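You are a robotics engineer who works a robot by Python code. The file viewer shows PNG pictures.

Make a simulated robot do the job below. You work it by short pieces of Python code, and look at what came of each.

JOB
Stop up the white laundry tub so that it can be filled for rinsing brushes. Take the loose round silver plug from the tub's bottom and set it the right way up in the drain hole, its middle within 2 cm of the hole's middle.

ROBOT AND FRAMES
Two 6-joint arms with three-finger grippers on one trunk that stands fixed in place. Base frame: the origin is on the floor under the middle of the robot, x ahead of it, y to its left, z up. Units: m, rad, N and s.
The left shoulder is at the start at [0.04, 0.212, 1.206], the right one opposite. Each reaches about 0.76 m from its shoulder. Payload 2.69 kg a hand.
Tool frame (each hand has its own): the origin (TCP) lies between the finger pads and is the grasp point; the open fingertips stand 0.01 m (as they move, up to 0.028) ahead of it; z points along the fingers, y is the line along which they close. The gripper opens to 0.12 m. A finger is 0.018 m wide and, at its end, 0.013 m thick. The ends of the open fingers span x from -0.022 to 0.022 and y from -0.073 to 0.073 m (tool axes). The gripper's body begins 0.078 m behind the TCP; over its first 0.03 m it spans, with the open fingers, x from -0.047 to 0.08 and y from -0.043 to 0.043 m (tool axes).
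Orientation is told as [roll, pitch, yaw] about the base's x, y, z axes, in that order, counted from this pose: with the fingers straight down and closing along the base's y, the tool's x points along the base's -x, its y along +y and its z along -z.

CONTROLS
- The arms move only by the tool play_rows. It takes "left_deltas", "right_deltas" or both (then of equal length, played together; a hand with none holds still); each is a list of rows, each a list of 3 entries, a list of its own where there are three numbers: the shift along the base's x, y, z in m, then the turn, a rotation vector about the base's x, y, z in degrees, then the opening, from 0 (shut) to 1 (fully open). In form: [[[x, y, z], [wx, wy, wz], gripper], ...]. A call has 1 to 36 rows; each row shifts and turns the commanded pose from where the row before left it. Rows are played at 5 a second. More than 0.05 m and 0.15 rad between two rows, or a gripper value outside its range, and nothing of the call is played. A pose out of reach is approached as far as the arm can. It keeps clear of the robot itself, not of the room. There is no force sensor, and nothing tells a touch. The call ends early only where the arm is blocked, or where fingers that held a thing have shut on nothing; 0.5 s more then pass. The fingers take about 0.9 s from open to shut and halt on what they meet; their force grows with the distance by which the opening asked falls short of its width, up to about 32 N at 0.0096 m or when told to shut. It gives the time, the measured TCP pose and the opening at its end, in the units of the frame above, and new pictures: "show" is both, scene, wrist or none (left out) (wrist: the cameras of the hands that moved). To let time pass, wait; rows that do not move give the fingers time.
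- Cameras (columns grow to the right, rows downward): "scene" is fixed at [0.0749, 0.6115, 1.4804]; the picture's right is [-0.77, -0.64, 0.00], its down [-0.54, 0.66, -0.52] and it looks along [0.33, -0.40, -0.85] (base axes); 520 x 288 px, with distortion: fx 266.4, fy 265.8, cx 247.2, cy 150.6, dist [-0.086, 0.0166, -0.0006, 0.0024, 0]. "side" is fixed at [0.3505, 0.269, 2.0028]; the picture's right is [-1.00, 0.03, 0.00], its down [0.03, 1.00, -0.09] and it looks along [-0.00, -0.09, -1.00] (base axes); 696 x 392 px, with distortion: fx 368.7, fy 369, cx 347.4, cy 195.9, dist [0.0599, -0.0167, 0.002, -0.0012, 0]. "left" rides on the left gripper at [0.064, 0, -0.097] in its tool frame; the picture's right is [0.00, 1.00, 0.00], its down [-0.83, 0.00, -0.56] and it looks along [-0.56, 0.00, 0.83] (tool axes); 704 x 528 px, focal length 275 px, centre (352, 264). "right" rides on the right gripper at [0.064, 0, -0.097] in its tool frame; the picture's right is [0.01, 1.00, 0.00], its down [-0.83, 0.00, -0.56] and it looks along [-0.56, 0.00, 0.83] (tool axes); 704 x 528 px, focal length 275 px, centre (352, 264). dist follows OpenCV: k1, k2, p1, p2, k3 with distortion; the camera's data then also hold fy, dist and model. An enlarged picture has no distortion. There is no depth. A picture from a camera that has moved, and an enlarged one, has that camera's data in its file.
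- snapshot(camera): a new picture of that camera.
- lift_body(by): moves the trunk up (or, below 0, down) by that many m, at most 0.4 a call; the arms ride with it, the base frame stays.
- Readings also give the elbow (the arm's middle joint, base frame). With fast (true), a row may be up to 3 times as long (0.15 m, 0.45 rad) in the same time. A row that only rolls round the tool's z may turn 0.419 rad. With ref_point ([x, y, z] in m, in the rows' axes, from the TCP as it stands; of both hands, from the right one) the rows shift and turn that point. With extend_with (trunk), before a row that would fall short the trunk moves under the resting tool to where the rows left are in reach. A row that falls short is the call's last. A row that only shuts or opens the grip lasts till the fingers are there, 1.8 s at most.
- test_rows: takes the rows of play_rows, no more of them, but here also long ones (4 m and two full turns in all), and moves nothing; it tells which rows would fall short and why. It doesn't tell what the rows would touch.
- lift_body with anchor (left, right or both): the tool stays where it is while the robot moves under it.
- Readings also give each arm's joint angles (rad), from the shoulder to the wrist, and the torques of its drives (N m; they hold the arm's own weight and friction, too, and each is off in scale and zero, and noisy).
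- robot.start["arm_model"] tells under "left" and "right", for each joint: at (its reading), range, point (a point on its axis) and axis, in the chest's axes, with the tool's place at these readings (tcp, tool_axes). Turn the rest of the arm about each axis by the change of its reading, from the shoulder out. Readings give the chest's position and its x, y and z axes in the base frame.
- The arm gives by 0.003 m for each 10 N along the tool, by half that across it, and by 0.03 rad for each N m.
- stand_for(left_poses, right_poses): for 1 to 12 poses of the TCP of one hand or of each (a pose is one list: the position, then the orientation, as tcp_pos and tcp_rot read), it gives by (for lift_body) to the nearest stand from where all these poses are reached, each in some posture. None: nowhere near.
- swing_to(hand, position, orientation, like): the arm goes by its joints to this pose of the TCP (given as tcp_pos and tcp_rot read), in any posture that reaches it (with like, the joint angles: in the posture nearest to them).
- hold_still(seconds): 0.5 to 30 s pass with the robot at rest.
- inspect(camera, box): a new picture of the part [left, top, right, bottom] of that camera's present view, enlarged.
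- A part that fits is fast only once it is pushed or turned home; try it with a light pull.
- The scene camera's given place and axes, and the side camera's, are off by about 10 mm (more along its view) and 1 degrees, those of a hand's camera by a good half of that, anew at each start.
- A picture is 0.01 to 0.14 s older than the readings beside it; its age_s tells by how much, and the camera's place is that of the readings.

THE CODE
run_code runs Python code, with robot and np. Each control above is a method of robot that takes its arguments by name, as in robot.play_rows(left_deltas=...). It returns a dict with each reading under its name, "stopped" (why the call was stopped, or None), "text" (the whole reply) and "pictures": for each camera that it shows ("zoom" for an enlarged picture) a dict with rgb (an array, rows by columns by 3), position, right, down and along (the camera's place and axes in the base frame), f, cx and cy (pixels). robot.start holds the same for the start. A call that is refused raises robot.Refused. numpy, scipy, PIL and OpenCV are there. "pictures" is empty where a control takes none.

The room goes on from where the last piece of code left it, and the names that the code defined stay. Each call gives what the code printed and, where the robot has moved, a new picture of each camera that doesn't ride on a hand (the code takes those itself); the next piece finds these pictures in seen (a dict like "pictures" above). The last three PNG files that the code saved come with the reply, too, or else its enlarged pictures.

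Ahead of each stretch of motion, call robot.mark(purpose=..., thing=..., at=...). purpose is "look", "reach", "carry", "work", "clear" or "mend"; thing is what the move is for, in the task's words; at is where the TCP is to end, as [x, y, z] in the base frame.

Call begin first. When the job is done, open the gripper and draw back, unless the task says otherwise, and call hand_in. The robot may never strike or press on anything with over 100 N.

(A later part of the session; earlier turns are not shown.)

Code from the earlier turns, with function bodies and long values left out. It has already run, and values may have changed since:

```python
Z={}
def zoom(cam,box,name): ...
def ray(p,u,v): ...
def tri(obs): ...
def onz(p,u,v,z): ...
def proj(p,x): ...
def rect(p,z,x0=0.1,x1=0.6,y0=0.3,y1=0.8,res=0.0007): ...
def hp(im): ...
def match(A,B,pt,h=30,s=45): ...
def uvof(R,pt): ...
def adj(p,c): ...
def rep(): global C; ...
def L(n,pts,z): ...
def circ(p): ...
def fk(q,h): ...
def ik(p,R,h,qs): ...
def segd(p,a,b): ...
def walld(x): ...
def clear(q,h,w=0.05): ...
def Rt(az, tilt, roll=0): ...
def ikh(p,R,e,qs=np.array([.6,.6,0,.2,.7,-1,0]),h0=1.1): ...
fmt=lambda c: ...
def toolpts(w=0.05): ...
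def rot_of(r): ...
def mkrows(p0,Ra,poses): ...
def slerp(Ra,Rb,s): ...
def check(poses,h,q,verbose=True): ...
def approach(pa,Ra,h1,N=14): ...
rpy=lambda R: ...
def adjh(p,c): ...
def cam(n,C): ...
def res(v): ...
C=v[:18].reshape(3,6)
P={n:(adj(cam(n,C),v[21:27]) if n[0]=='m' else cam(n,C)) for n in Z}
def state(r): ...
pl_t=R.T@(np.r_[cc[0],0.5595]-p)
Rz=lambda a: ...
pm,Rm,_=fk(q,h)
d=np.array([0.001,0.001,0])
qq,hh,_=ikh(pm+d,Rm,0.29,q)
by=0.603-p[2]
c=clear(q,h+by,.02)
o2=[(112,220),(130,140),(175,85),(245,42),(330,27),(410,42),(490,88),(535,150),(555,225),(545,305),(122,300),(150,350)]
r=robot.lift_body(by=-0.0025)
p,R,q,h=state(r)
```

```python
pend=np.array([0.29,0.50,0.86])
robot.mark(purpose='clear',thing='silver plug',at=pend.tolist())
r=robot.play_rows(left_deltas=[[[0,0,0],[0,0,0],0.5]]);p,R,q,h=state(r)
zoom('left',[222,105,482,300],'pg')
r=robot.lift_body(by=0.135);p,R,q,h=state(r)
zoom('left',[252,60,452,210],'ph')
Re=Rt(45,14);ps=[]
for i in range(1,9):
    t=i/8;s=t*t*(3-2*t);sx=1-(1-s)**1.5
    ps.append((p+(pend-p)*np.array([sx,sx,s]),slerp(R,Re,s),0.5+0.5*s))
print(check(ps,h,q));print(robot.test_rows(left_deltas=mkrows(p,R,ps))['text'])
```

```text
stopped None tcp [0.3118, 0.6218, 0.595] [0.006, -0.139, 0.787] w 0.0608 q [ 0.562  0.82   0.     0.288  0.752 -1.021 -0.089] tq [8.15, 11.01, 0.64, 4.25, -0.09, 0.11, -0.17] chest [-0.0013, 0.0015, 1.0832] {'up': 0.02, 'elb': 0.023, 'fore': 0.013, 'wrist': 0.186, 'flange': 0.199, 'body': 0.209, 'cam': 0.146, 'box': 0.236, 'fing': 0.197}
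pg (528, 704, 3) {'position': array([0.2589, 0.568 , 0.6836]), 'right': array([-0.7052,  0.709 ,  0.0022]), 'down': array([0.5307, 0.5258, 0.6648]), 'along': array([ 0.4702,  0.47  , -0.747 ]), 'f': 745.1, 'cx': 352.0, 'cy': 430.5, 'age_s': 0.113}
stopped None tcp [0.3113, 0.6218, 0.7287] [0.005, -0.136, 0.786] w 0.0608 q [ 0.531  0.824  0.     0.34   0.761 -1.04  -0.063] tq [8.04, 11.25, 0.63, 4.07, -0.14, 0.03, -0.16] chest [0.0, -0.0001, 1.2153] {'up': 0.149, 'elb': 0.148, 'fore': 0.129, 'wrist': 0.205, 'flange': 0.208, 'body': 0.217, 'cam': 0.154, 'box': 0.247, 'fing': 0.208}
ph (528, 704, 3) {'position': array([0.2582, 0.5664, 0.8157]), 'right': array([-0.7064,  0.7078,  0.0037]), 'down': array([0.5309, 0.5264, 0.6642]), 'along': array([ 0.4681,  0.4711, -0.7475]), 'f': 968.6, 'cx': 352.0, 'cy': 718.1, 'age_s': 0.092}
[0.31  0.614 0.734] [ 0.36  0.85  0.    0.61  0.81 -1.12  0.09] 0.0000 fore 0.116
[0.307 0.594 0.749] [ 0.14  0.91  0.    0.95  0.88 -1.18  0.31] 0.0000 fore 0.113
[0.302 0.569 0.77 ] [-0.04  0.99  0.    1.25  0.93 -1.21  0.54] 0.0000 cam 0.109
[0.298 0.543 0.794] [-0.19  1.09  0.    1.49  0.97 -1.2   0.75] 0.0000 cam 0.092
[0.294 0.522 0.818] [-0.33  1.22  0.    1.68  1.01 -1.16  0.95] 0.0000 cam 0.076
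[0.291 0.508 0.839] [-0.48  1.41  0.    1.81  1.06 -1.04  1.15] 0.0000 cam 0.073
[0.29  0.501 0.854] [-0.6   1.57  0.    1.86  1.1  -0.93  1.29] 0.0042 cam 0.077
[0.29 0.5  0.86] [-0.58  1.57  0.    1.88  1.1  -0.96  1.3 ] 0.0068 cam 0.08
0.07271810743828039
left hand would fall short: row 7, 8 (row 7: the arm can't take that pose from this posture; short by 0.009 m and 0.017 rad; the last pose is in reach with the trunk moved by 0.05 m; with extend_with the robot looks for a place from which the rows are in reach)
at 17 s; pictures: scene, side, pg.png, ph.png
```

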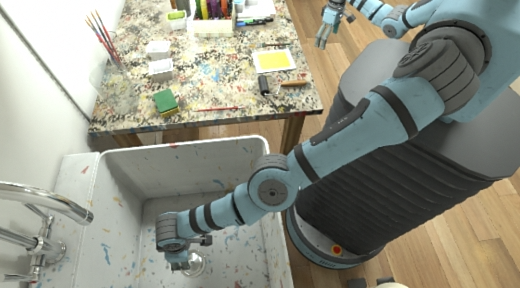

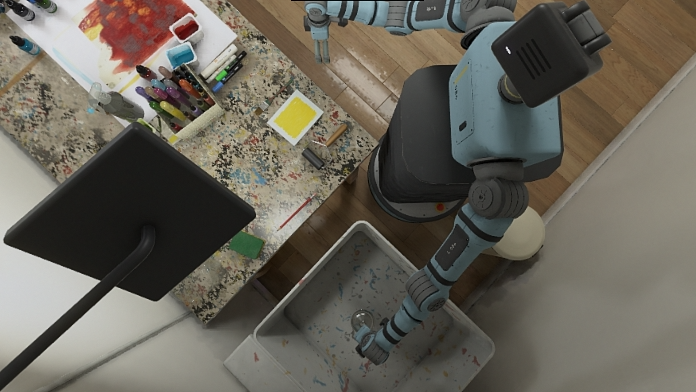

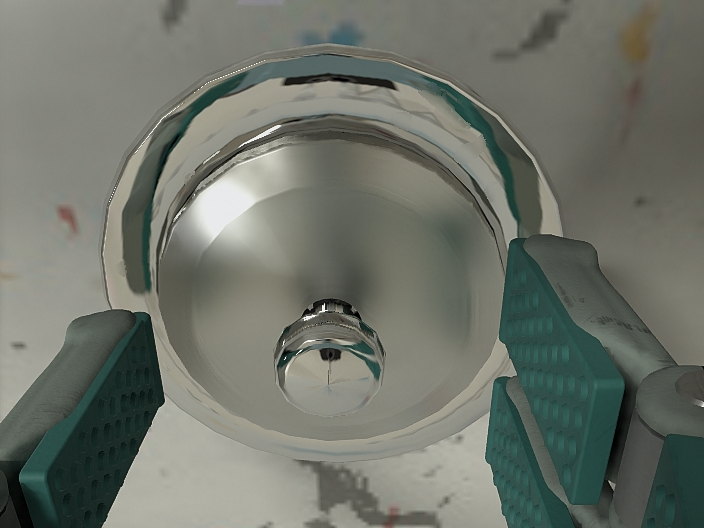

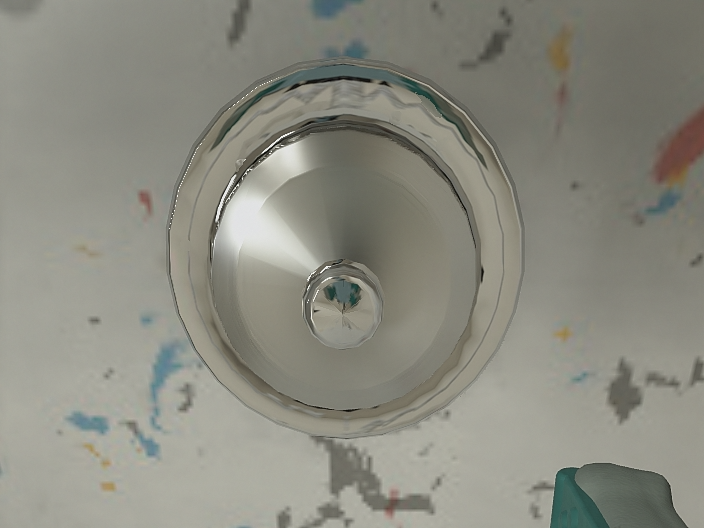

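```python
P['ph']=adjh(Z['ph'],C[0])
a=circ(L('ph',[(167,250),(185,160),(245,88),(345,58),(445,88),(505,165),(525,255),(500,350),(430,418),(340,438),(245,412),(185,340)],.556))
b=circ(L('ph',[(213,255),(232,190),(280,143),(345,127),(410,145),(458,195),(476,262),(455,345),(405,394),(340,409),(270,388),(225,330)],.559));print(a,b,np.linalg.norm(a[0]-b[0]))
pend=np.array([0.345,0.47,0.83]);Re=Rt(35,8);ps=[]
for i in range(1,9):
    t=i/8;s=t*t*(3-2*t);sx=1-(1-s)**1.5
    ps.append((p+(pend-p)*np.array([s,sx,s]),slerp(R,Re,s),0.5+0.5*s))
m=check(ps,h,q);tx=robot.test_rows(left_deltas=mkrows(p,R,ps))['text'];print(m,tx)
if m>0.03 and tx.startswith('every'):
    robot.mark(purpose='clear',thing='silver plug',at=pend.tolist())
    r=robot.play_rows(left_deltas=mkrows(p,R,ps));p,R,q,h=state(r)
    zoom('scene',[162,246,222,280],'se');zoom('side',[332,305,392,339],'te')
```

```text
(array([0.3123, 0.6235]), 0.0454) (array([0.3133, 0.6241]), 0.0336) 0.0011661903789690268
[0.313 0.612 0.733] [ 0.38  0.84  0.    0.58  0.8  -1.12  0.07] 0.0000 fore 0.116
[0.317 0.588 0.745] [ 0.22  0.87  0.    0.89  0.83 -1.2   0.25] 0.0000 fore 0.109
[0.322 0.556 0.761] [ 0.1   0.89  0.    1.15  0.84 -1.28  0.42] 0.0000 fore 0.109
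[0.328 0.524 0.779] [ 0.05  0.9   0.    1.35  0.83 -1.37  0.54] 0.0000 cam 0.101
[0.334 0.497 0.798] [ 0.03  0.91  0.    1.5   0.83 -1.45  0.62] 0.0000 cam 0.088
[0.34  0.479 0.814] [ 0.04  0.91  0.    1.59  0.82 -1.52  0.65] 0.0000 fing 0.072
[0.344 0.471 0.826] [ 0.06  0.91  0.    1.63  0.83 -1.56  0.66] 0.0000 fing 0.061
[0.345 0.47  0.83 ] [ 0.07  0.91  0.    1.64  0.83 -1.57  0.66] 0.0000 fing 0.058
0.05813304264595578 every row is in reach
stopped None tcp [0.3454, 0.4692, 0.8318] [-0.006, -0.141, 0.612] w 0.1197 q [ 0.066  0.916  0.     1.646  0.836 -1.569  0.667] tq [7.47, 9.84, 0.85, 3.72, -0.12, -0.04, -0.21] chest [-0.0003, 0.0, 1.2152] {'up': 0.149, 'elb': 0.127, 'fore': 0.121, 'wrist': 0.193, 'flange': 0.161, 'body': 0.109, 'cam': 0.086, 'box': 0.131, 'fing': 0.058}
se (289, 520, 3) {'position': array([0.0749, 0.6115, 1.4804]), 'right': array([-0.7714, -0.6363,  0.    ]), 'down': array([-0.5429,  0.6582, -0.5215]), 'along': array([ 0.3318, -0.4023, -0.8532]), 'f': 2077.6, 'cx': 703.7, 'cy': -755.5, 'age_s': 0.097}
te (390, 696, 3) {'position': array([0.3505, 0.269 , 2.0028]), 'right': array([-0.9995,  0.0316,  0.    ]), 'down': array([ 0.0315,  0.9956, -0.088 ]), 'along': array([-0.0028, -0.088 , -0.9961]), 'f': 4305.5, 'cx': 178.3, 'cy': -1263.0, 'age_s': 0.102}
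at 19 s; pictures: scene, side, se.png, te.png
```

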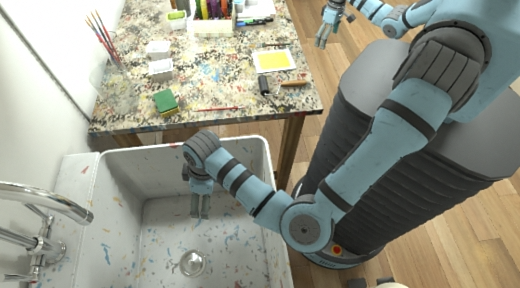

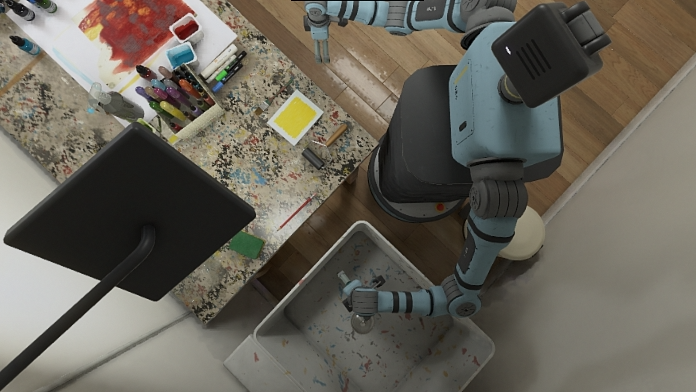

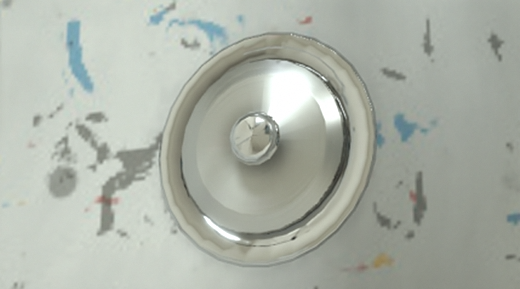

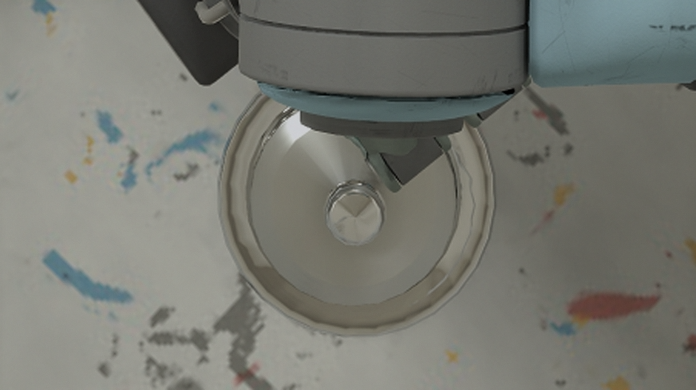

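Request:
hand_in()

```text
Handed in.
```

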